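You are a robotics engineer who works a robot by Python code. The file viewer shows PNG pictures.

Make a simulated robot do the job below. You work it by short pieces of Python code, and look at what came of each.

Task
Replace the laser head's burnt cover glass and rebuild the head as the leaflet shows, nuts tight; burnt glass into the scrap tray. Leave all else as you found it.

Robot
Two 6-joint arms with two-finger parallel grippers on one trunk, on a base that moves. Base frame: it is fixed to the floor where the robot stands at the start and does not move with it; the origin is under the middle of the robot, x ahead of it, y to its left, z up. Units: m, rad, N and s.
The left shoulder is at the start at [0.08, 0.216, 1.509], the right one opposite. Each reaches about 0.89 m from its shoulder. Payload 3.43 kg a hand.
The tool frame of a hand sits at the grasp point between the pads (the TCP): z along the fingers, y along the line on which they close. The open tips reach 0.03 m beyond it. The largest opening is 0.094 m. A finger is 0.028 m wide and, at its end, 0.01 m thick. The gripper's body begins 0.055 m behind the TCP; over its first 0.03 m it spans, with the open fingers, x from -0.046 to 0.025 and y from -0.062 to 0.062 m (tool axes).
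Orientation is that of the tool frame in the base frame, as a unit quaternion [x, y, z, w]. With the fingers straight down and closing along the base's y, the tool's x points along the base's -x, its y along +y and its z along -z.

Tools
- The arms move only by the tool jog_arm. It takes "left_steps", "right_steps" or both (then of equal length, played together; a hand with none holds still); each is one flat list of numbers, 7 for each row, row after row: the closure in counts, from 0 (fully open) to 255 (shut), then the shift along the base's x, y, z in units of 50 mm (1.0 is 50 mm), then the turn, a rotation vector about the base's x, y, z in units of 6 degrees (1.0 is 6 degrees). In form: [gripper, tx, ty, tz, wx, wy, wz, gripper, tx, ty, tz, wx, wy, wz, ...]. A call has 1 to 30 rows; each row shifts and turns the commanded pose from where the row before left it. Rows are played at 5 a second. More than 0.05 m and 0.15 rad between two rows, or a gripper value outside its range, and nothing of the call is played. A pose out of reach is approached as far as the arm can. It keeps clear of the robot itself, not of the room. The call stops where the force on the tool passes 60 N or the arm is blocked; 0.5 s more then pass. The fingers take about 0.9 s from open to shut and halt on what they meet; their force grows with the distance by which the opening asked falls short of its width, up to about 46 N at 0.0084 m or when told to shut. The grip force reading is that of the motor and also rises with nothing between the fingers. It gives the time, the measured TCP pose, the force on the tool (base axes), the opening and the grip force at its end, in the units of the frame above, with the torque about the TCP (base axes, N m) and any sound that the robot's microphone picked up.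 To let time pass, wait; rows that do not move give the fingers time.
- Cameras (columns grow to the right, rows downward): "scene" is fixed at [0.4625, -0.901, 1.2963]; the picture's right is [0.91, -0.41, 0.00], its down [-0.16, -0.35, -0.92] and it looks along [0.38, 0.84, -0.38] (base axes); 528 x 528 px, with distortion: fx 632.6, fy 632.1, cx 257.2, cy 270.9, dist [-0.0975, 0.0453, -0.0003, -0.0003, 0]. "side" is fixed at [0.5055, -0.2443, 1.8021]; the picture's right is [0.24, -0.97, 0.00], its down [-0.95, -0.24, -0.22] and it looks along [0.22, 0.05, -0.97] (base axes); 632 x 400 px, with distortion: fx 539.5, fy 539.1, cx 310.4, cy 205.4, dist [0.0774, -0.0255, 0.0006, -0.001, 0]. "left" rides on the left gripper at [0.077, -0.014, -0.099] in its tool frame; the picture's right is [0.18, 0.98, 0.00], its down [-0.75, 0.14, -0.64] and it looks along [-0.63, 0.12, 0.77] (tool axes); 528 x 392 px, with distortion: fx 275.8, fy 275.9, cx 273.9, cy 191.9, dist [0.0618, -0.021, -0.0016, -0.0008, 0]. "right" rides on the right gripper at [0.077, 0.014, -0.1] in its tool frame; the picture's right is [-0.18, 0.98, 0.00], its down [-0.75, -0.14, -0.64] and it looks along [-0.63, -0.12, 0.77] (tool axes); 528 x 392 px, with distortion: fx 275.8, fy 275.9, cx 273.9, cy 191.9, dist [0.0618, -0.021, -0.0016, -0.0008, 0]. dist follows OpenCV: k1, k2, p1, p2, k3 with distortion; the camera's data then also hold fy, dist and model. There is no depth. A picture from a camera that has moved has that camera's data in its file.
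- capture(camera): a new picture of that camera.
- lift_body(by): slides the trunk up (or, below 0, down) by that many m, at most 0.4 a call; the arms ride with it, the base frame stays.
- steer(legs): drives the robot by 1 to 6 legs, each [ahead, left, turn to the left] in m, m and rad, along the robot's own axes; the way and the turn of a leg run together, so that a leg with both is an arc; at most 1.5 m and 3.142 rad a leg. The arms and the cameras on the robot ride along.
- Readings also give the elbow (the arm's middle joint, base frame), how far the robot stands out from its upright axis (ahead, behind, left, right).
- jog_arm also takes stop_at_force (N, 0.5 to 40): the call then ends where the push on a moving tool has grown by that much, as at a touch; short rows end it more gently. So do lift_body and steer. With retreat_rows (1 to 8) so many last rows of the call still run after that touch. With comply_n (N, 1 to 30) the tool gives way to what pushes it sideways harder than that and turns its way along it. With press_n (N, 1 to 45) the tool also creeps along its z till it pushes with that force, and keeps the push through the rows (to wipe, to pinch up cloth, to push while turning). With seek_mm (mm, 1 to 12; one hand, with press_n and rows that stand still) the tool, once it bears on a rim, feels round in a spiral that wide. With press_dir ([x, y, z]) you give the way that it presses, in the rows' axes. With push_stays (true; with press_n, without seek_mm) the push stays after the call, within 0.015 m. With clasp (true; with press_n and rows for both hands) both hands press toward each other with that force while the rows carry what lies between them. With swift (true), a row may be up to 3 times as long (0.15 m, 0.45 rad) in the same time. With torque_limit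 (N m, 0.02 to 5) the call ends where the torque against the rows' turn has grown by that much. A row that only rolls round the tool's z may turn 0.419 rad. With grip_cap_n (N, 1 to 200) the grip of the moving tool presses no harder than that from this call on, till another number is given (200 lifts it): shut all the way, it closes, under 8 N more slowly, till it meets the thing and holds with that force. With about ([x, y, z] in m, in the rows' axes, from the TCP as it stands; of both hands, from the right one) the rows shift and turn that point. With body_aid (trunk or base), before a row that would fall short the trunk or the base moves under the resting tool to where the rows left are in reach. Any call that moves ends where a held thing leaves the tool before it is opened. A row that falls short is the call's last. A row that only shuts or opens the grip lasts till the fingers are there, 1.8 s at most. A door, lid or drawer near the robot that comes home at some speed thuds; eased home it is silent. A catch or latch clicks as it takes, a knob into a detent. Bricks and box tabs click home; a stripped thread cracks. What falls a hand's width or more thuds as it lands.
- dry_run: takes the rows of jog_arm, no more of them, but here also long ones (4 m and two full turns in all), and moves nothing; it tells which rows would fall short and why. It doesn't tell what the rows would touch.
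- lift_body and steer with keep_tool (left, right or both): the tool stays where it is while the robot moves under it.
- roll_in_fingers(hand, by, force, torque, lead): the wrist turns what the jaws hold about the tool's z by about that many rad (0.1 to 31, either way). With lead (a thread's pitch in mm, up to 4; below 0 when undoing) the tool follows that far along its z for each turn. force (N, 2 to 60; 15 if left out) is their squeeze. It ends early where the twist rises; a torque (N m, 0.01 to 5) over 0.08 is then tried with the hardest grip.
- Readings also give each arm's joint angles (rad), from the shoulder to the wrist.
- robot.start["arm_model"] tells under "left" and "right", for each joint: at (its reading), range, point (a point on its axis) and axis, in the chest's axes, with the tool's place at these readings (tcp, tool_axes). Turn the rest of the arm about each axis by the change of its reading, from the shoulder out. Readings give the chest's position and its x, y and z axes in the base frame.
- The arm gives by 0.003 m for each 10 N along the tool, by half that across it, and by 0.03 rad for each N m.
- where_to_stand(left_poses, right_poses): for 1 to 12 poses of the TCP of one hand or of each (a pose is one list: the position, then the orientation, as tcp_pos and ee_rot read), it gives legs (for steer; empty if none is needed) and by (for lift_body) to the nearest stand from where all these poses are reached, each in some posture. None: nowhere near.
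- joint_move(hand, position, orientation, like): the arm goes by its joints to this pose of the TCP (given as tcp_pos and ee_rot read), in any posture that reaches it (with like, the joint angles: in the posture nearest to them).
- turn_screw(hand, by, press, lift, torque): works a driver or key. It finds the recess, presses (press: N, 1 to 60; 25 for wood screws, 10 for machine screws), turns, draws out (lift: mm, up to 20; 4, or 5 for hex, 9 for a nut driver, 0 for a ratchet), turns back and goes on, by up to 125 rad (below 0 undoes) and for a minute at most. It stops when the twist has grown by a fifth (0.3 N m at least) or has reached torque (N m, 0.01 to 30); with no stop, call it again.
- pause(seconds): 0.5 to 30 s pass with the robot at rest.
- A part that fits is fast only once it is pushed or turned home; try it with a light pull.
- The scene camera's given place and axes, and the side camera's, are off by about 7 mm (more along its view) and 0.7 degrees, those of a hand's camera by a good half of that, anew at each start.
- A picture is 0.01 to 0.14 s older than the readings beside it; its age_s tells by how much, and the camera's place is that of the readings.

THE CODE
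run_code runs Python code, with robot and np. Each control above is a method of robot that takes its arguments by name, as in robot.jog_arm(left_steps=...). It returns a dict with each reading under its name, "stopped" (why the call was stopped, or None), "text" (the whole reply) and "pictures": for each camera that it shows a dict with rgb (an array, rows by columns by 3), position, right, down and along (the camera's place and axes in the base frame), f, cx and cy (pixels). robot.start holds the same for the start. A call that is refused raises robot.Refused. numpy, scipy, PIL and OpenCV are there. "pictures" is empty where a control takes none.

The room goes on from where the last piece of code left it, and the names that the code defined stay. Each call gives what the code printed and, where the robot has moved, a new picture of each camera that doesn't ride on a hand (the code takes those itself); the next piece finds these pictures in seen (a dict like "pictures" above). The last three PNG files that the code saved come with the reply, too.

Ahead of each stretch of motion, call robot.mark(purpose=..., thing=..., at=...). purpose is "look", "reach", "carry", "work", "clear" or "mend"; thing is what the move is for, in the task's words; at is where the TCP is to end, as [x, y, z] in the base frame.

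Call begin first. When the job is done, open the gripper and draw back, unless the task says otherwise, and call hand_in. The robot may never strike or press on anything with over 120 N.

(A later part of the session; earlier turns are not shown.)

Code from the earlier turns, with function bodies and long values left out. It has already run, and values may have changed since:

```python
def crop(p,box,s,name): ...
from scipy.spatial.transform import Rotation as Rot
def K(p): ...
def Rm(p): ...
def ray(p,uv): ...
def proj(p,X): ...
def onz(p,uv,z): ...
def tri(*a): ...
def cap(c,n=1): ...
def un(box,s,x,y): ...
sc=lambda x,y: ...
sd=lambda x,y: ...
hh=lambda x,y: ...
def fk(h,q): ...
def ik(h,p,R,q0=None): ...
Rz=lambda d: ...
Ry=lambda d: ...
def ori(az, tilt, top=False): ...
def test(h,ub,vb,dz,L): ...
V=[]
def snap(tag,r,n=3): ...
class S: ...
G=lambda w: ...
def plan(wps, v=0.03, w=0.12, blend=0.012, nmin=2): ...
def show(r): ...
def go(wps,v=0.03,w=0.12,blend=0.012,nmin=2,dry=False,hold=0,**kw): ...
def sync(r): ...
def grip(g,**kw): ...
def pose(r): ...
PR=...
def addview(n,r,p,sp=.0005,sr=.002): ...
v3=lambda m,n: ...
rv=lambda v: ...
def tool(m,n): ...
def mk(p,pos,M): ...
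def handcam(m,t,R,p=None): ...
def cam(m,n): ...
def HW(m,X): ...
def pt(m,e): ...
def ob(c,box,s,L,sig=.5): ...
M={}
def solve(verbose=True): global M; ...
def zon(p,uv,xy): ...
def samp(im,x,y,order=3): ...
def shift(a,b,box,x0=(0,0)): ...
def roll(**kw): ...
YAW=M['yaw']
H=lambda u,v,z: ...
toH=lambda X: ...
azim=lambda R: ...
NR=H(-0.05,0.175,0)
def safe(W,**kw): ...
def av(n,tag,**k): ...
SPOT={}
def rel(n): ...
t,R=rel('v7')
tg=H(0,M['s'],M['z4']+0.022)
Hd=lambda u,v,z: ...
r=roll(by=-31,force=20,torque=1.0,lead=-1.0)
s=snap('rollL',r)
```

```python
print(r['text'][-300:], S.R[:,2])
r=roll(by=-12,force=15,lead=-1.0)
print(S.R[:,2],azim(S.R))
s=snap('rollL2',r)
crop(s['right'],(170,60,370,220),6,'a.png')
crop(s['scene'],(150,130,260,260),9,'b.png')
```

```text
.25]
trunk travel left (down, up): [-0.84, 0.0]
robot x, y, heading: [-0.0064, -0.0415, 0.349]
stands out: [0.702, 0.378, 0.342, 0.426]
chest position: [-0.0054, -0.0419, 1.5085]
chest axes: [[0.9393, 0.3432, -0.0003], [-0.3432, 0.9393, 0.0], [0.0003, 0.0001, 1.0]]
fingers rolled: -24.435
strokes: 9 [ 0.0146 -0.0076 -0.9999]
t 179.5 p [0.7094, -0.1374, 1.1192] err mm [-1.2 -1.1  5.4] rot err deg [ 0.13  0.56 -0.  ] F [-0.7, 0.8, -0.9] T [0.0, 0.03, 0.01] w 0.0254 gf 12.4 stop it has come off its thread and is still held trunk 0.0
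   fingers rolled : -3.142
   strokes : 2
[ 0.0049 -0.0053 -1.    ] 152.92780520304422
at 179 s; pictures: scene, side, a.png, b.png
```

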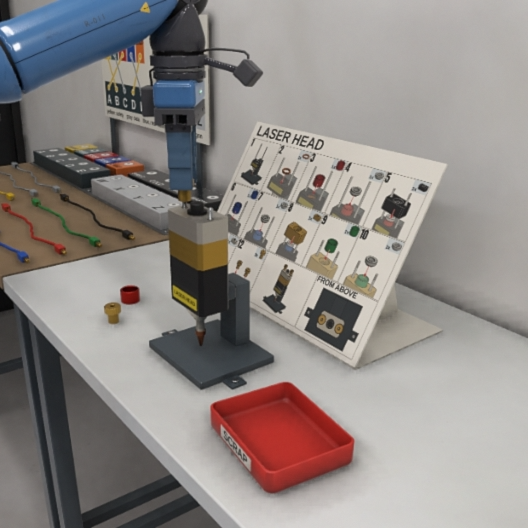

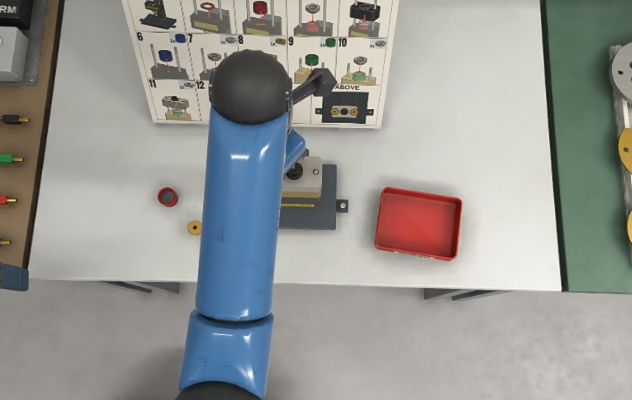

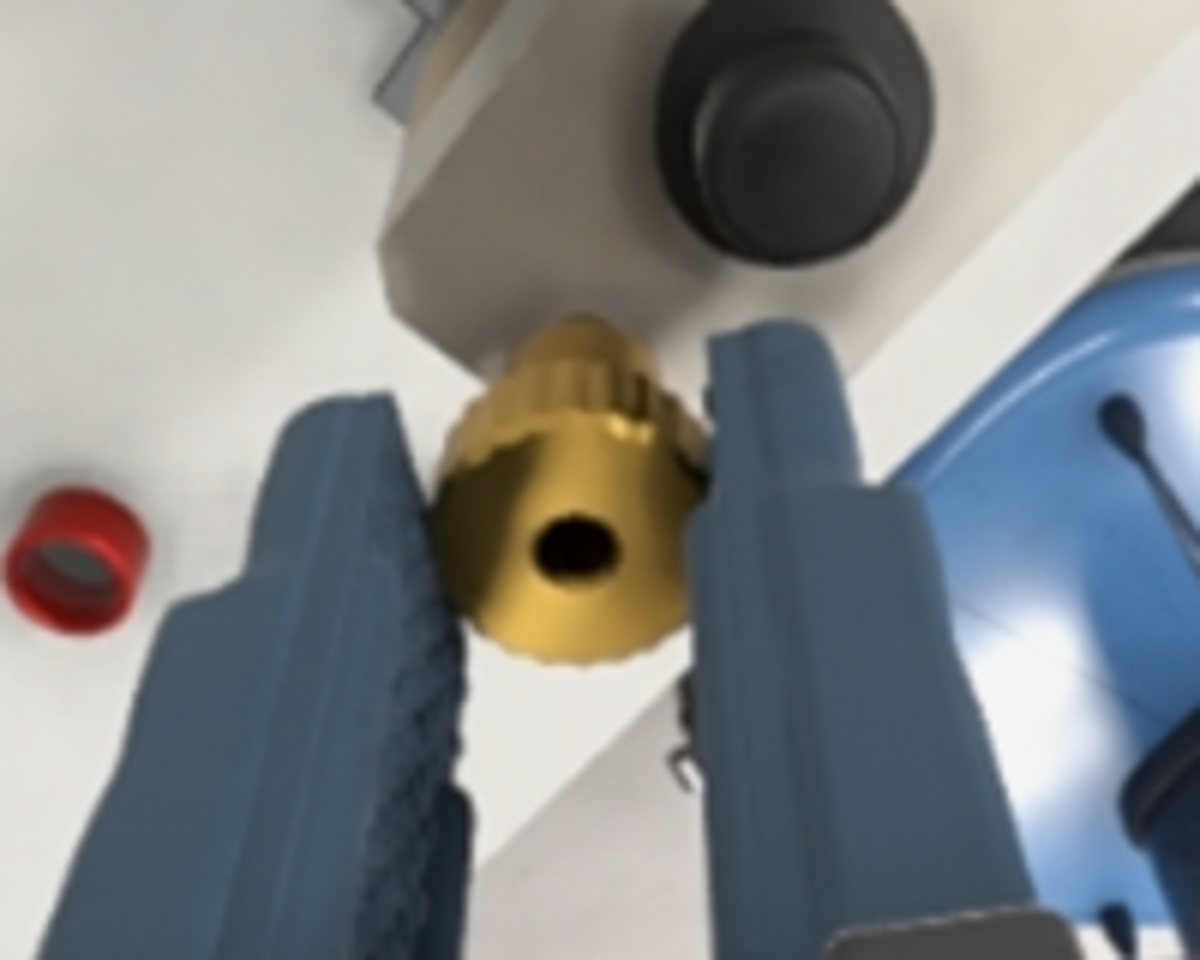

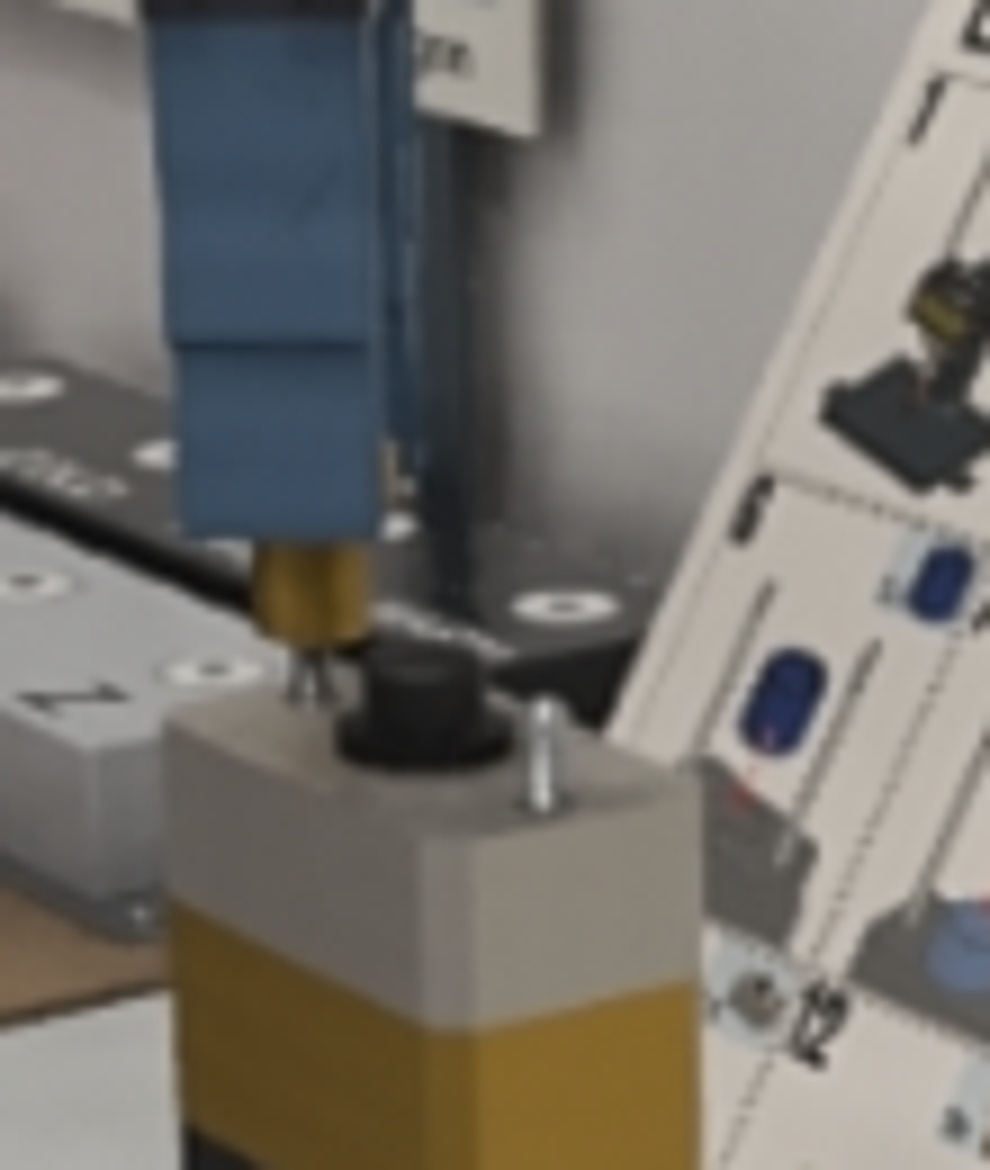

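```python
def touch(dz,f=2,v=0.0015,**kw):
    p0,R0=S.p.copy(),S.R.copy()
    r=go([(S.p+[0,0,dz],None,None)],v=v,stop_at_force=f,**kw)
    if r['stopped']: S.p=np.r_[p0[:2],r['right_tcp_pos'][2]];S.R=R0
    return r
def show(r):
    R=Rot.from_quat(r['right_ee_rot']).as_matrix()
    print('t',r['time_s'],'H',toH(r['right_tcp_pos']),'errH mm',(Rz(-YAW)@(np.array(r['right_tcp_pos'])-S.p)*1e3).round(1),'rot err',np.degrees(Rot.from_matrix(R@S.R.T).as_rotvec()).round(2),'F',r.get('right_mean force',r['right_contact_force']),'T',r['right_wrist_torque'],'w',r['right_width'],'gf',r['right_grip_force'],'stop',(r['stopped'] or '')[:110],'trunk',r['trunk travel left (down, up)'][1])
    for k in r:
        if k not in robot.start and not any(x in k for x in('mean force','stopped in','allow a turn')): print('  ',k,':',r[k])
NL=H(-0.045,0.122,0);S.g=255;a0=azim(S.R)
robot.mark(purpose='carry',thing='left nut',at=list(NL+[0,0,0.899]))
r=safe([(S.p+[0,0,0.018],ori(a0,0),255)],v=0.008,grip_cap_n=15)
r=safe([(H(0.002,0.08,1.138),ori(115,0),255),(H(-0.005,0.135,1.10),ori(70,0),255),(NL+[0,0,0.98],ori(YAW,0),255),(NL+[0,0,0.904],None,255)])
r=touch(-0.009)
s=snap('nutLdown',r);SPOT['nutL']=(S.p.copy(),S.R.copy())
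crop(s['right'],(0,0,528,392),2.5,'a.png')
crop(s['side'],(240,130,360,240),9,'b.png')
```

```text
t 180.8 H [0.0004 0.031  1.1376] errH mm [0.5 0.5 0.4] rot err [-0.22  0.05  0.  ] F [-0.4, -0.6, -1.5] T [0.01, 0.0, -0.02] w 0.0254 gf 13.1 stop  trunk 0.0
t 186.2 H [-0.0467  0.1203  0.9043] errH mm [-1.7 -1.7  0.3] rot err [-0.1  -0.13  0.14] F [0.4, -0.3, -1.1] T [0.02, 0.02, 0.02] w 0.0254 gf 12.1 stop  trunk 0.0
t 188.1 H [-0.0457  0.1229  0.8996] errH mm [-0.7  0.9  4.6] rot err [-0.1  -0.13  0.14] F [-1.4, 0.2, -0.1] T [-0.03, -0.02, 0.0] w 0.0254 gf 12.7 stop stopped in row 7 (right hand): the force on the tool changed by as much as was asked; the commanded pose now l trunk 0.0
at 188 s; pictures: scene, side, a.png, b.png
```

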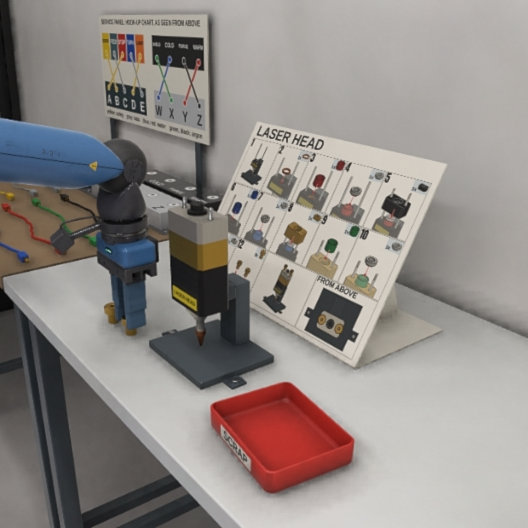

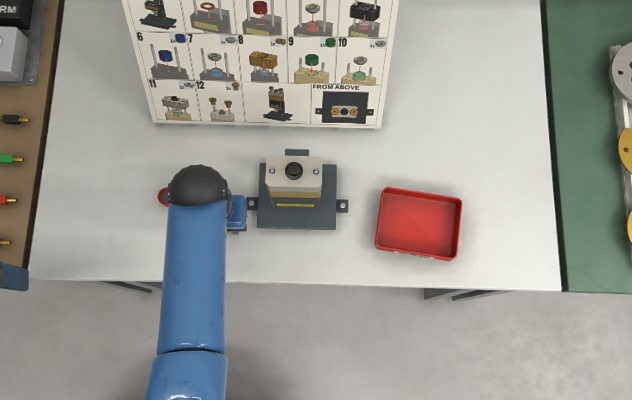

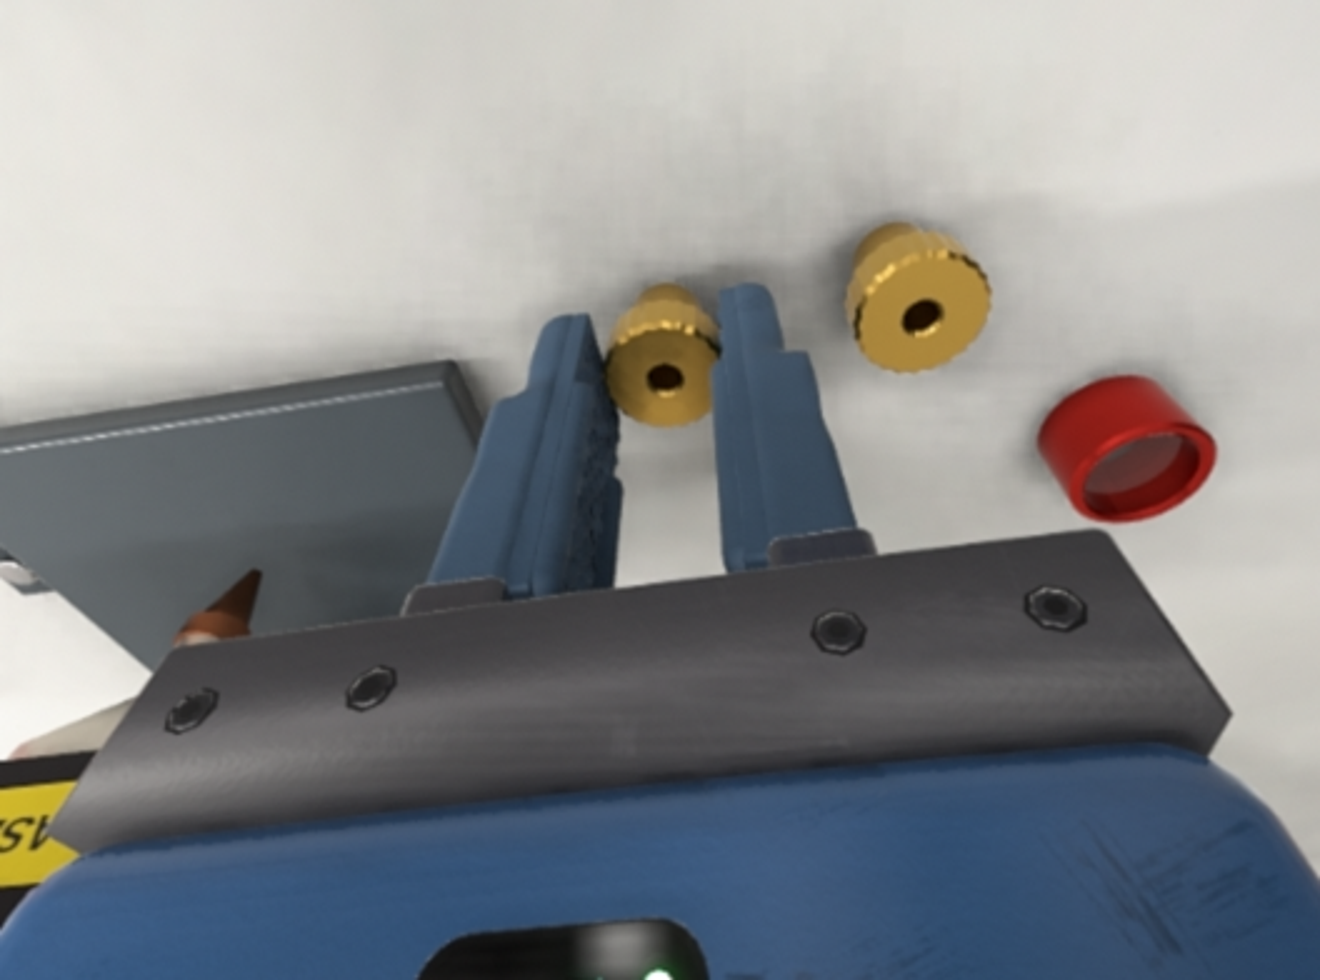

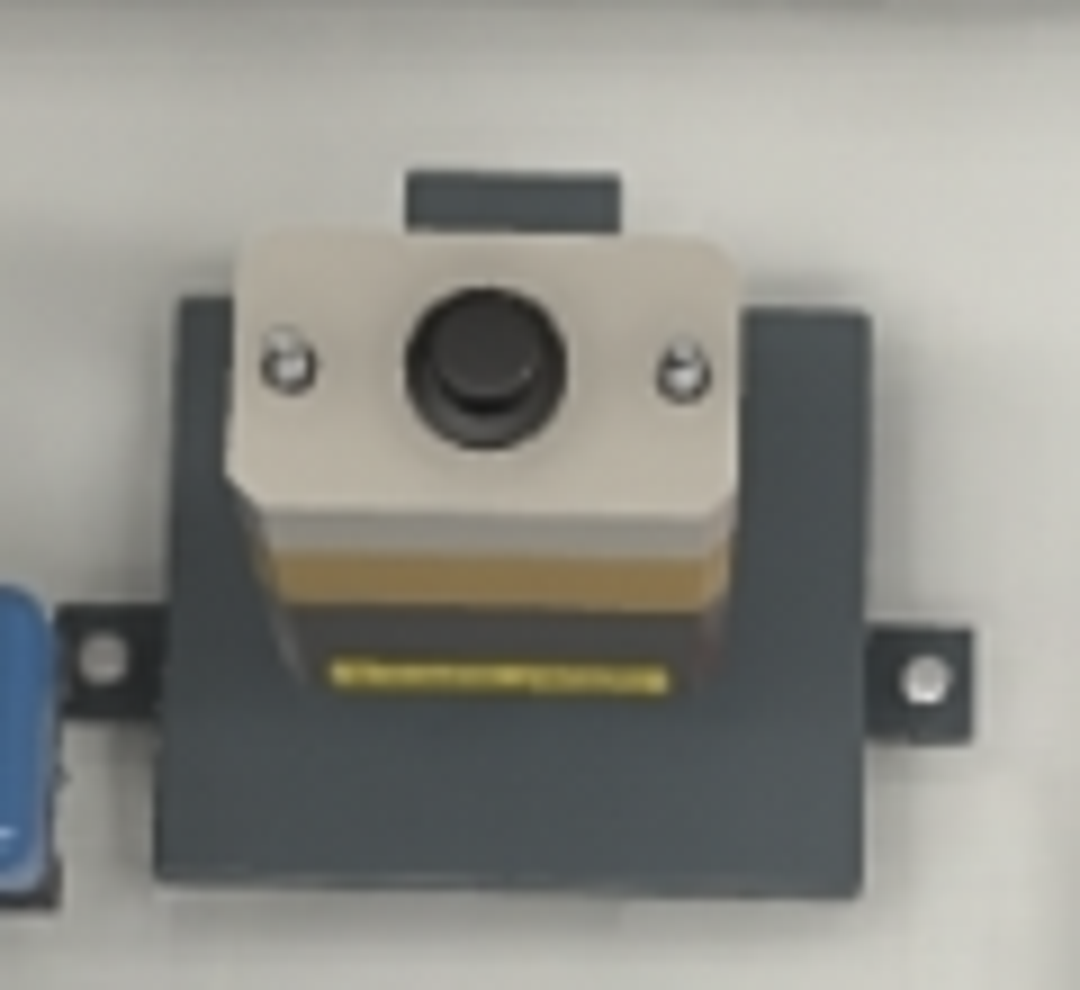

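```python
YAW=M['yaw']
robot.mark(purpose='clear',thing='left nut',at=list(S.p+[0,0,.03]))
grip(G(0.036))
RA=ori(YAW,35)
gcap=H(-0.010,0,M['z2']+0.004+0.0326)
robot.mark(purpose='reach',thing='top cap of the laser head',at=list(gcap))
r=safe([(S.p+[0,0,0.045],None,None),(H(-0.06,0.10,1.07),ori(YAW,22),G(0.08)),(H(-0.05,0.02,1.12),RA,0),(H(-0.033,0,1.103),RA,0),(gcap,RA,0)],v=0.025,blend=0.008)
s=snap('atcap',r)
crop(s['right'],(0,0,528,392),2.5,'a.png')
crop(s['scene'],(130,130,260,280),8,'b.png')
crop(s['side'],(240,130,360,240),9,'c.png')
```

```text
t 188.9 H [-0.0455  0.1228  0.8994] errH mm [-0.5  0.8 -0.2] rot err [-0.1  -0.13  0.14] F [-0.18, -0.04, 0.17] T [0.0, 0.0, -0.03] w 0.0367 gf 0.1 stop  trunk 0.0
t 192.6 H [-0.0098  0.0007  1.0664] errH mm [ 0.2  0.7 -2. ] rot err [-0.15 -0.03  0.03] F [-0.1, -0.8, -0.2] T [0.0, -0.01, 0.03] w 0.0942 gf 0.1 stop  trunk 0.0
at 193 s; pictures: scene, side, a.png, b.png, c.png
```

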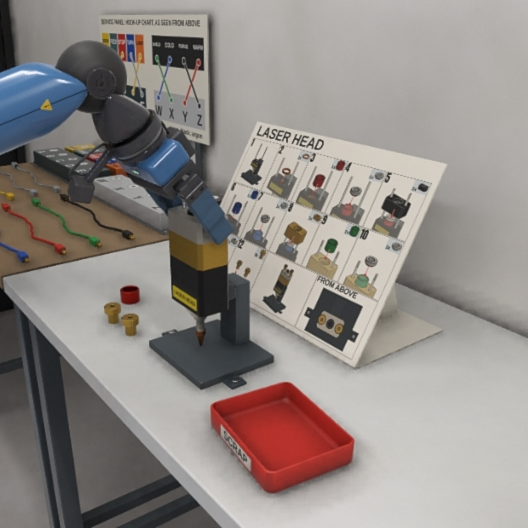

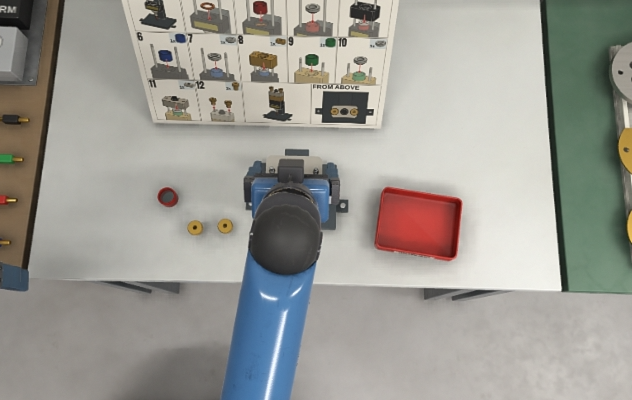

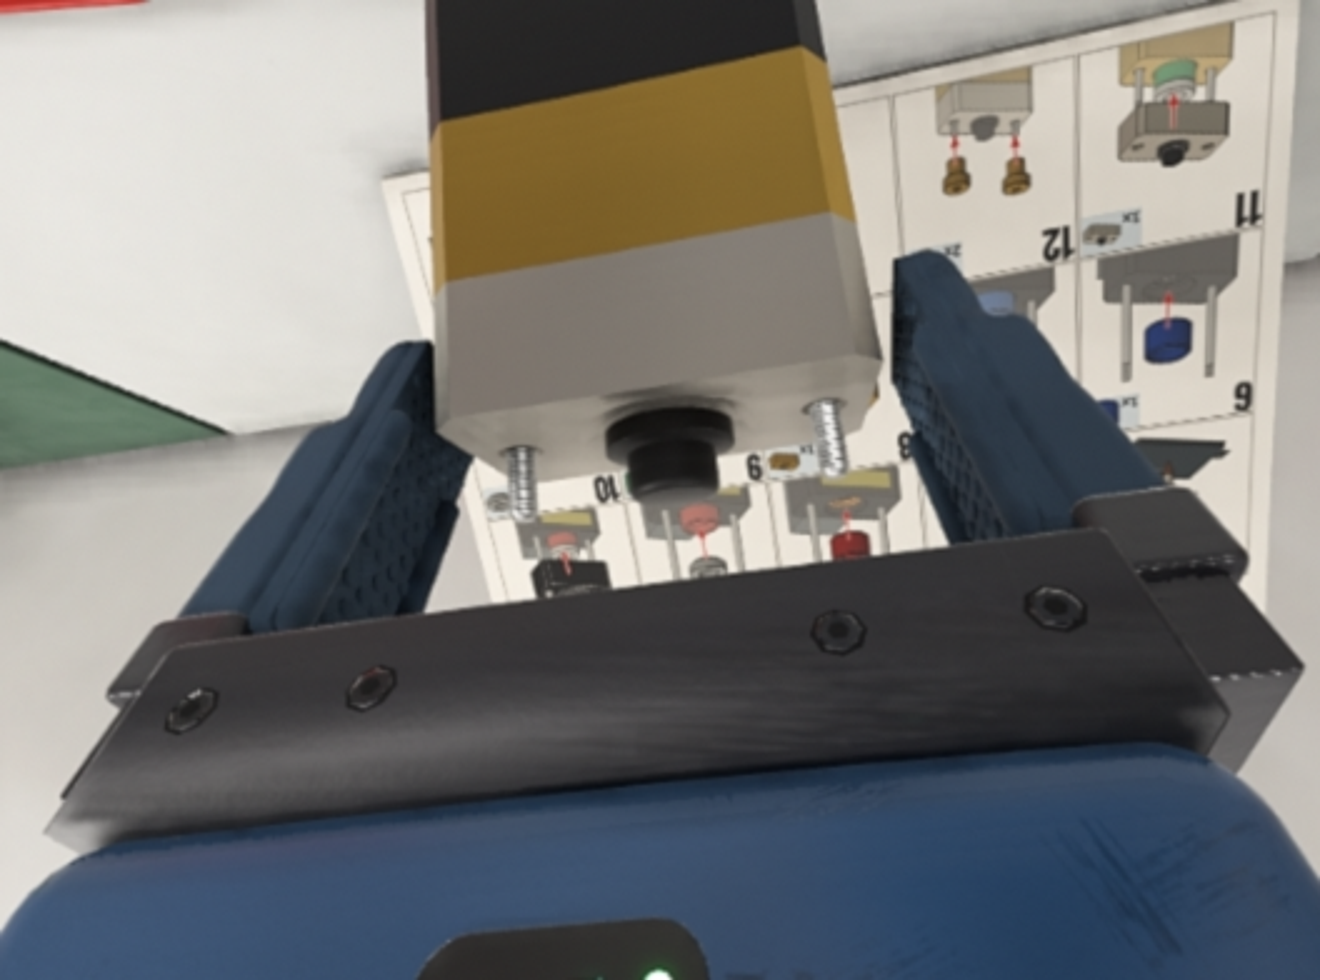

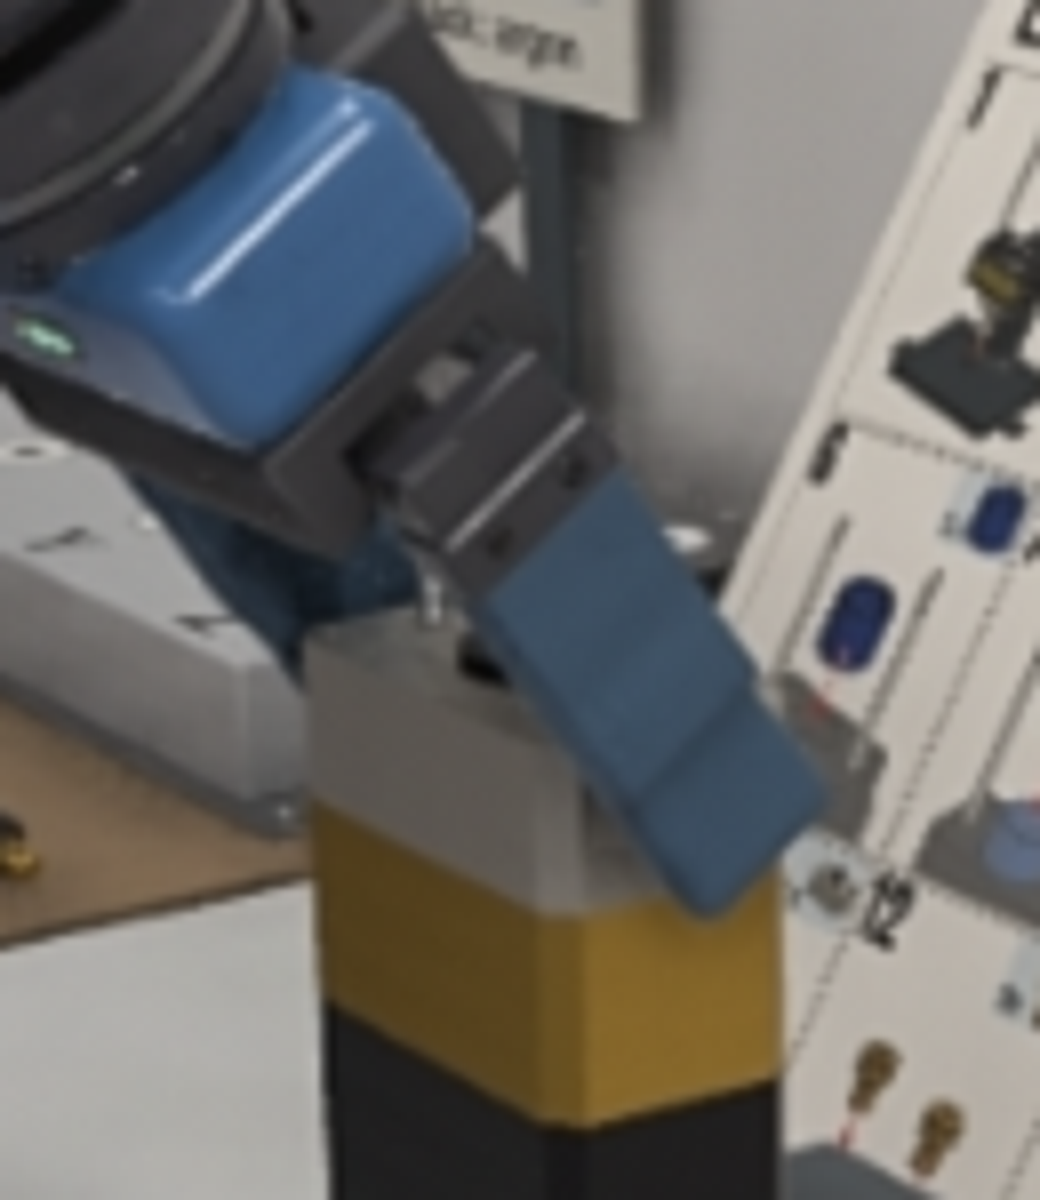

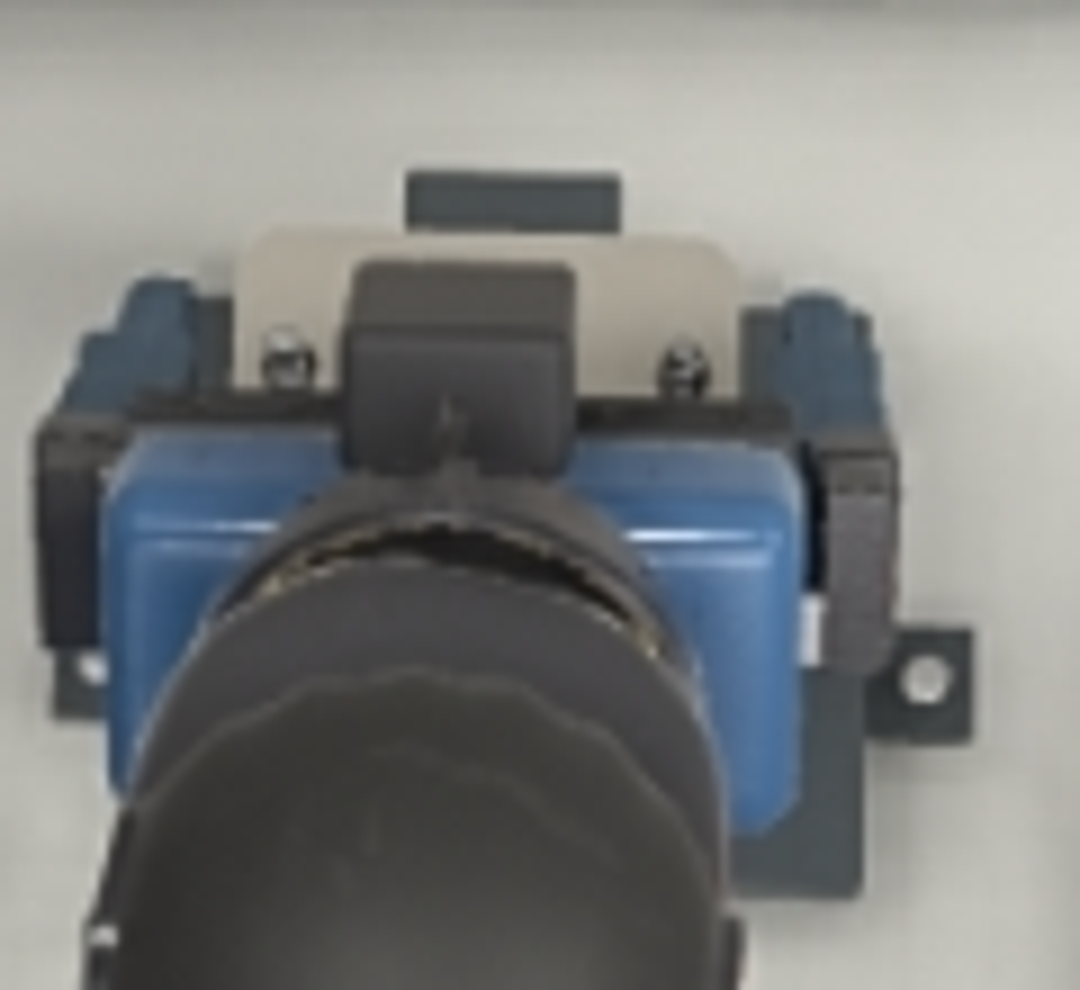

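```python
av('v8','atcap');PR['zr']=(1.074,.005)
ob('v8',(0,0),2.5,[('H','-b,c-a,z1',441,122),('H','-b,a-c,z1',802,46),('H','c-b,a,z1',827,62),('H','-b,c-a,z2',446,283),('H','-b,a-c,z2',830,211),('H','c-b,a,z2',855,223),('H','-b,c-a,z3',452,418),('H','-b,a-c,z3',856,352),('H','c-b,a,z3',882,358),('H','c-b,-a,z3',437,427),('H','0,-s,z3',521,453),('H','0,s,z3',824,406),('H','0,-s,zr',525,520),('H','0,s,zr',835,474)])
solve(False);t,R=rel('v8');print(M['zr'],M['z2'],M['yaw']);S.p=t
r=go([(H(-0.010,0,M['z2']+0.0366),None,G(0.085))],nmin=1)
r=grip(255,grip_cap_n=25)
s=snap('capgrip',r);GR={'cap':(S.p.copy(),S.R.copy())}
robot.mark(purpose='carry',thing='top cap of the laser head',at=list(H(0.04,0.14,0.886)))
r=go([(S.p+[0,0,0.056],None,255)],v=0.005,stop_at_force=12)
s=snap('capup',r)
crop(s['right'],(0,0,528,392),2.5,'a.png')
crop(s['scene'],(130,130,260,280),8,'b.png')
```

```text
v2 -b,-ll,lz0 [-0.4015  0.9781]
v2 -b,a-c,z3 [-1.2203 -0.3792]
v1 -tu,-tv,z0+tz [0.1315 1.1749]
v1 -fx,h,fz [-0.5917 -1.6709]
v0 0,bv,z0+tz/2 [-1.3951 -0.7608]
scene 0,bv,z0+tz/2 [0.1369 1.0845]
v3 -fx,-h,fz [0.1394 1.5424]
v5 b,a-c,z3 [-0.4088  1.0116]
v6 0,bv,z0+tz [ 1.5846 -0.7092]
v8 c-b,-a,z3 [0.1951 1.2514]
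true [ 0.7058 -0.1695  1.0656] H [-0.0108 -0.      1.0656] true-cmd mm [-0.7 -0.2 -2.9] rot [-0.06  0.04  0.03]
1.0733401861437062 1.0324702805219796 12.689222533060088
t 194.1 H [-0.0091  0.0007  1.0696] errH mm [0.9 0.7 0.5] rot err [-0.15 -0.03  0.03] F [-0.1, 0.3, -0.7] T [0.02, 0.02, 0.0] w 0.0849 gf 0.1 stop  trunk 0.0
t 194.9 H [-0.0089 -0.0008  1.0715] errH mm [ 1.1 -0.8  2.4] rot err [-0.01 -0.01 -0.05] F [-0.1, -0.34, 1.69] T [-0.09, 0.04, 0.0] w 0.0798 gf 22.8 stop  trunk 0.0
t 198.0 H [-0.0087 -0.0002  1.1272] errH mm [ 1.3 -0.2  2.1] rot err [-0.01 -0.01 -0.05] F [-0.1, -0.7, -2.3] T [0.02, 0.03, 0.03] w 0.0798 gf 23.0 stop  trunk 0.0
at 198 s; pictures: scene, side, a.png, b.png
```

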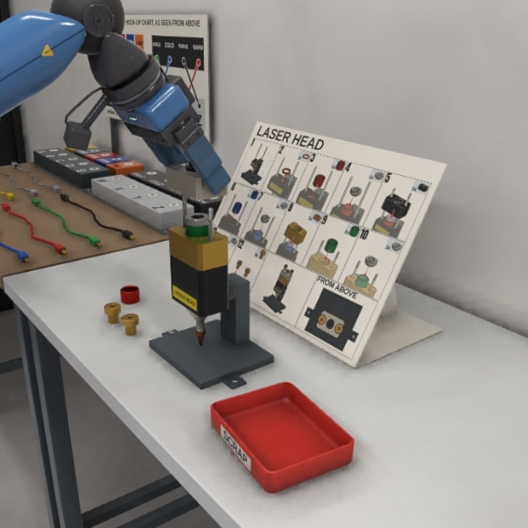

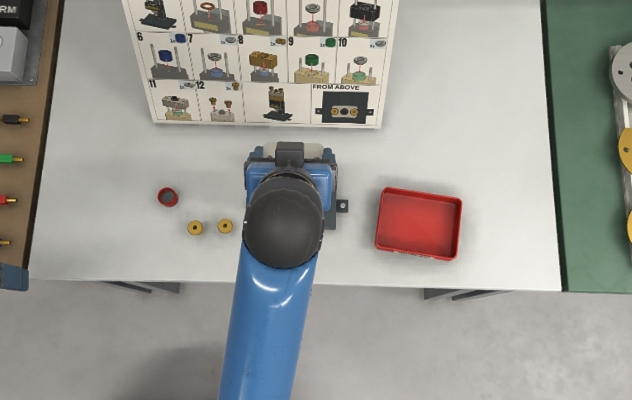

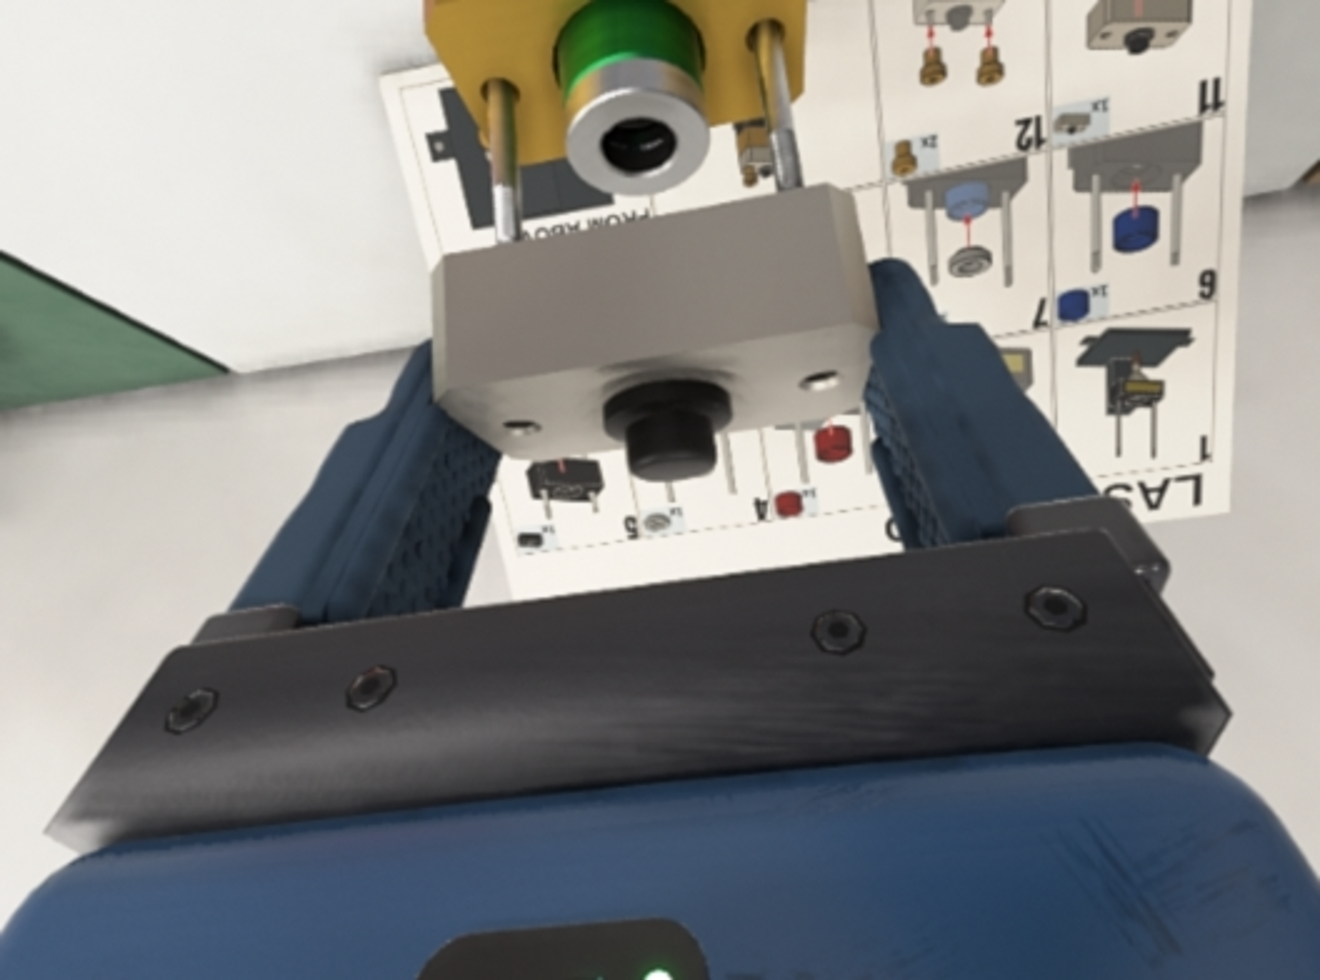

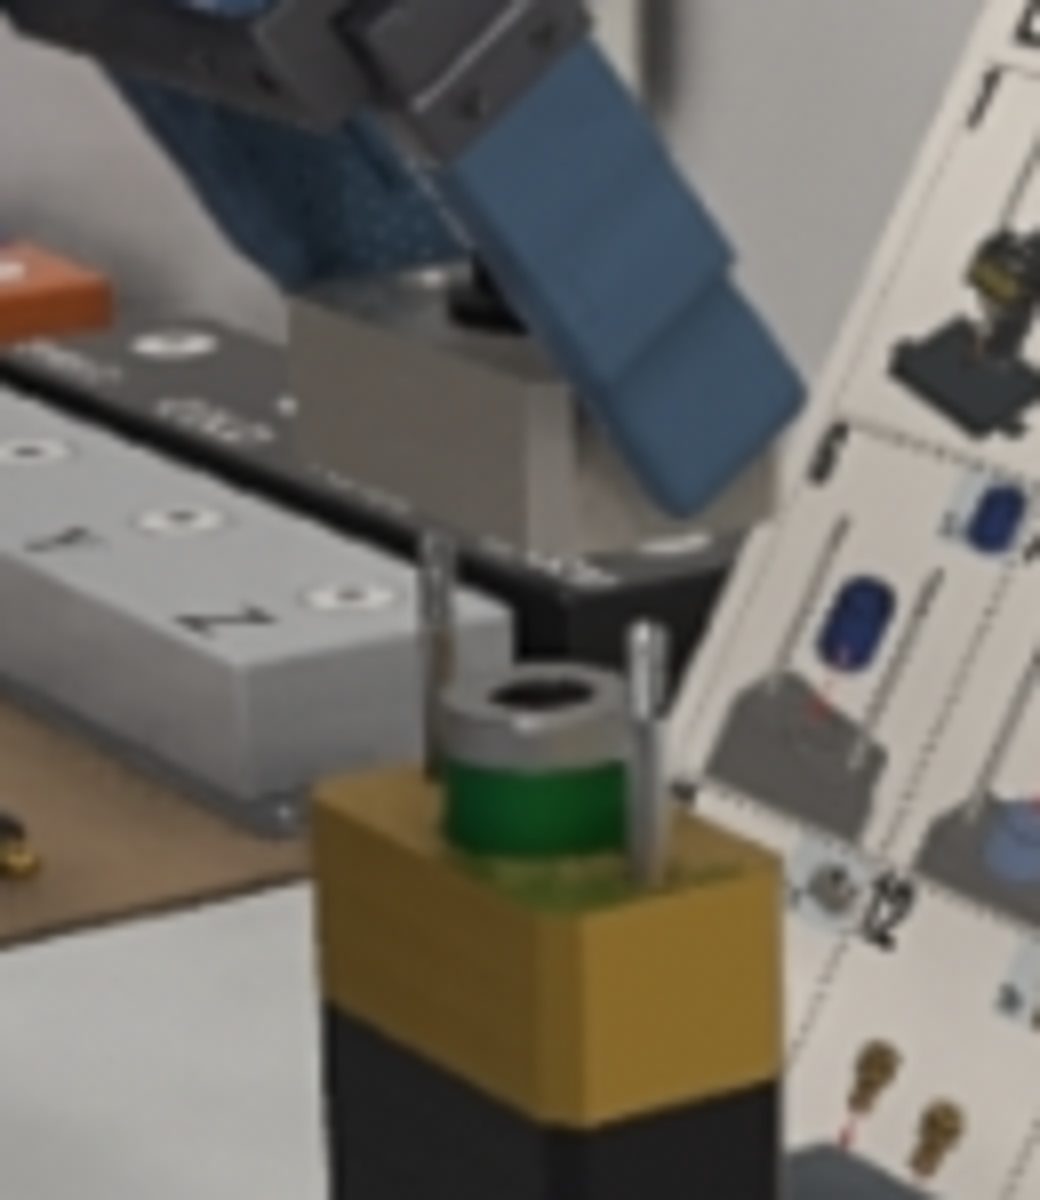

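```python
d=Hd(0.001,-0.0002,0.0022);S.p=S.p+d;GR['cap']=(GR['cap'][0]+d,GR['cap'][1])
r=safe([(H(0.0,0.07,1.13),None,255),(H(0.025,0.14,1.09),None,255),(H(0.04,0.14,0.98),None,255),(H(0.04,0.14,0.895),None,255)],v=0.025)
r=touch(-0.011,f=3)
s=snap('capdown',r);SPOT['cap']=(S.p.copy(),S.R.copy())
crop(s['right'],(0,0,528,392),2.5,'a.png')
crop(s['side'],(140,110,360,290),6,'b.png')
```

```text
t 201.9 H [0.0393 0.1408 0.8962] errH mm [-0.7  0.8  1.2] rot err [-0.01 -0.01 -0.05] F [0.3, 0.4, -2.3] T [0.0, 0.02, -0.01] w 0.0798 gf 22.5 stop  trunk 0.0
t 204.1 H [0.0399 0.1399 0.8869] errH mm [-0.1 -0.1  2.9] rot err [-0.01 -0.01 -0.05] F [0.5, -0.6, -2.0] T [0.04, 0.01, -0.01] w 0.0798 gf 22.7 stop stopped in row 9 (right hand): the force on the tool changed by as much as was asked; the commanded pose now l trunk 0.0
at 204 s; pictures: scene, side, a.png, b.png
```

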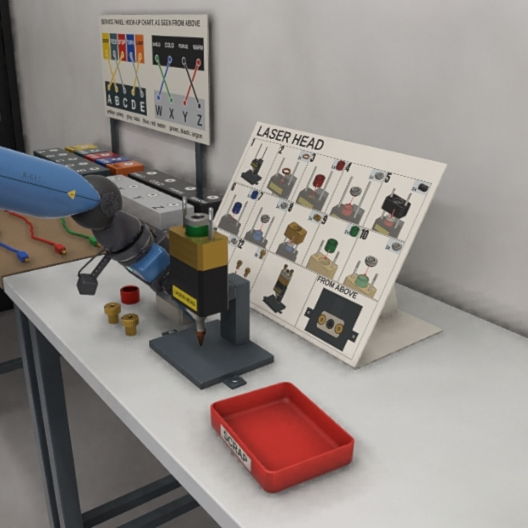

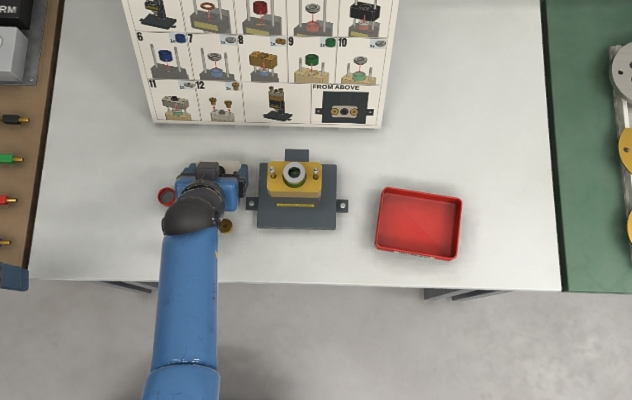

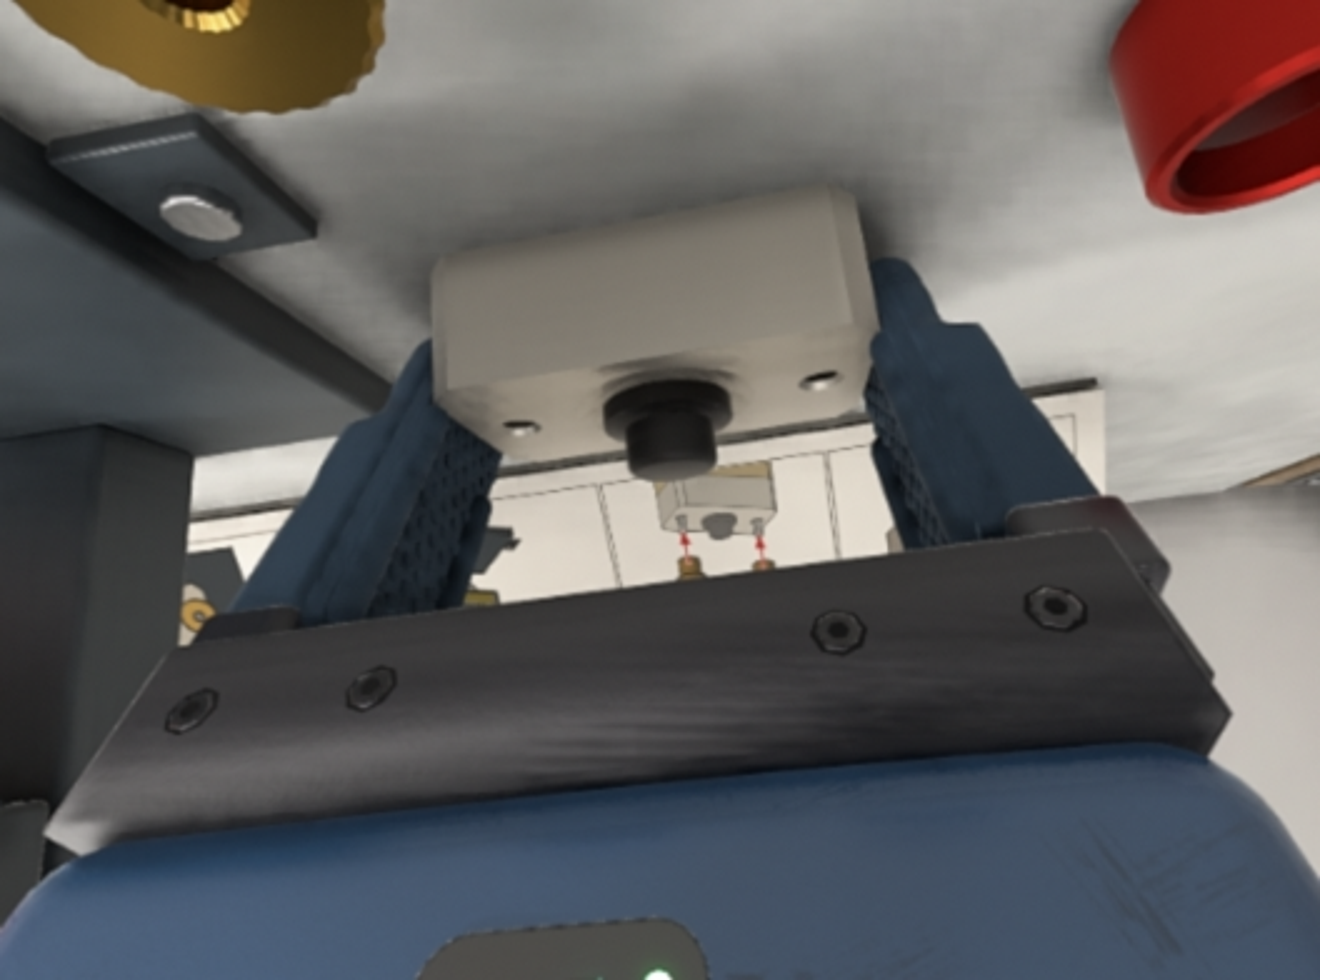

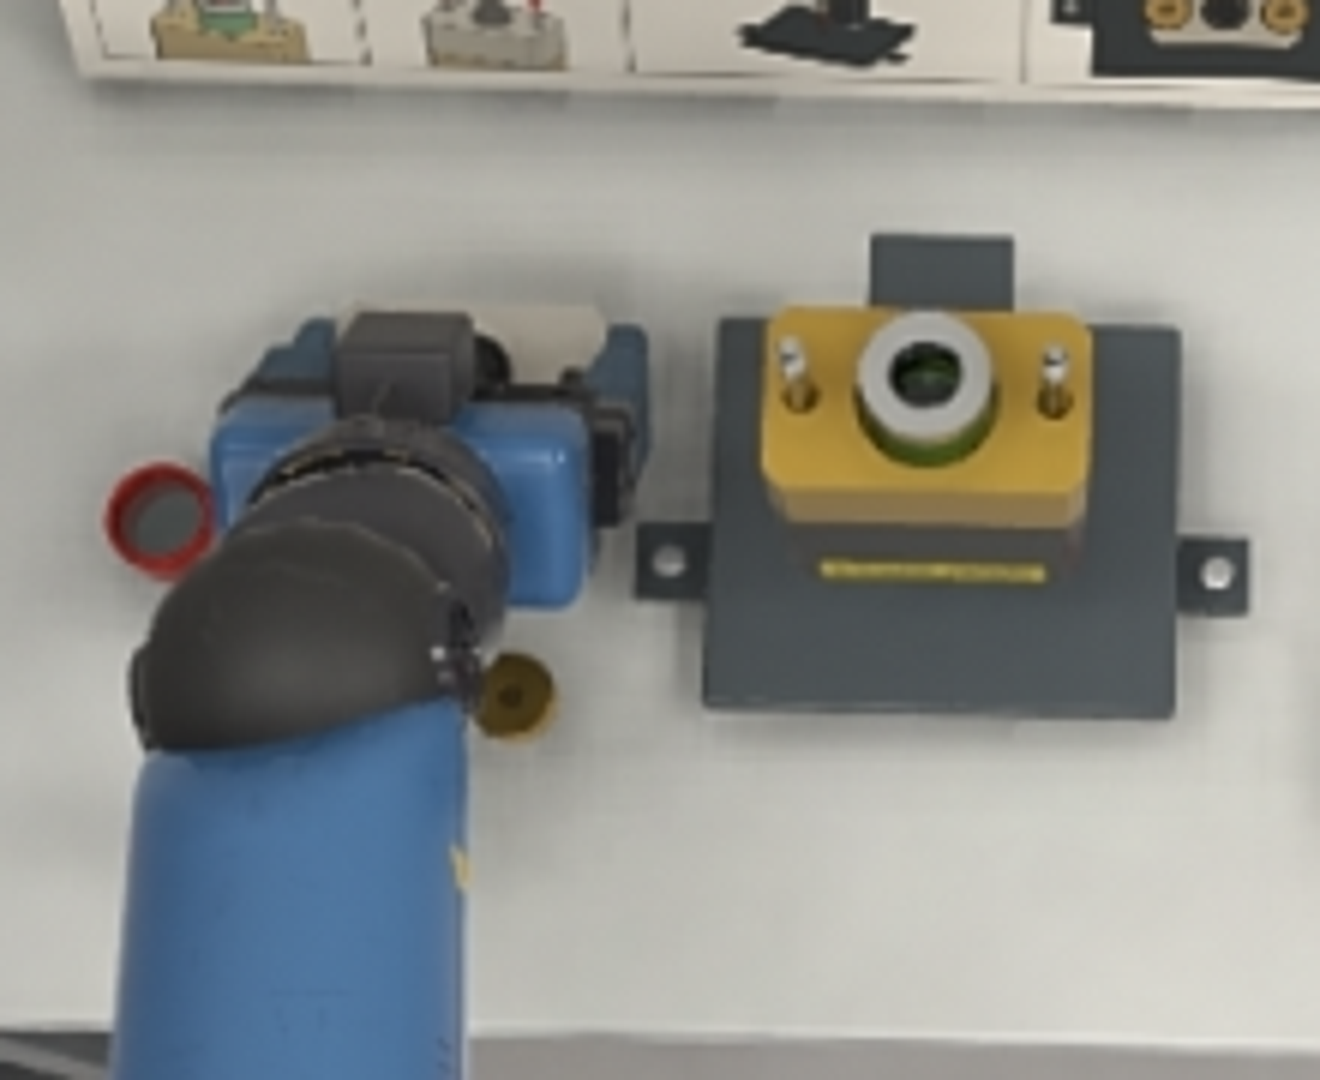

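```python
robot.mark(purpose='clear',thing='top cap of the laser head',at=list(S.p+[0,0,.05]))
grip(0)
s=snap('capfree',S.r)
gg=H(-0.010,0,M['z1']+0.008+0.0326)
robot.mark(purpose='reach',thing='gold block of the laser head',at=list(gg))
r=safe([(S.p+Hd(-0.012,0,0.055),None,0),(H(-0.065,0.125,1.04),RA,0),(H(-0.07,0.02,1.085),RA,0),(H(-0.045,0,1.075),RA,0),(gg,RA,0)],v=0.025,blend=0.008,hold=1)
s=snap('atgold',r)
crop(s['right'],(0,0,528,392),2.5,'a.png')
crop(s['scene'],(130,150,260,300),8,'b.png')
```

```text
t 204.7 H [0.0395 0.1397 0.8872] errH mm [-0.5 -0.3  0.3] rot err [-0.01 -0.01 -0.05] F [0.07, -0.05, -0.71] T [0.01, 0.03, -0.01] w 0.0939 gf 0.2 stop  trunk 0.0
t 208.7 H [-0.0103  0.0001  1.0387] errH mm [-0.3  0.1  0.3] rot err [-0.01 -0.01 -0.05] F [-0.4, 0.2, 0.1] T [0.01, -0.04, -0.01] w 0.0939 gf 0.1 stop  trunk 0.0
at 209 s; pictures: scene, side, a.png, b.png
```

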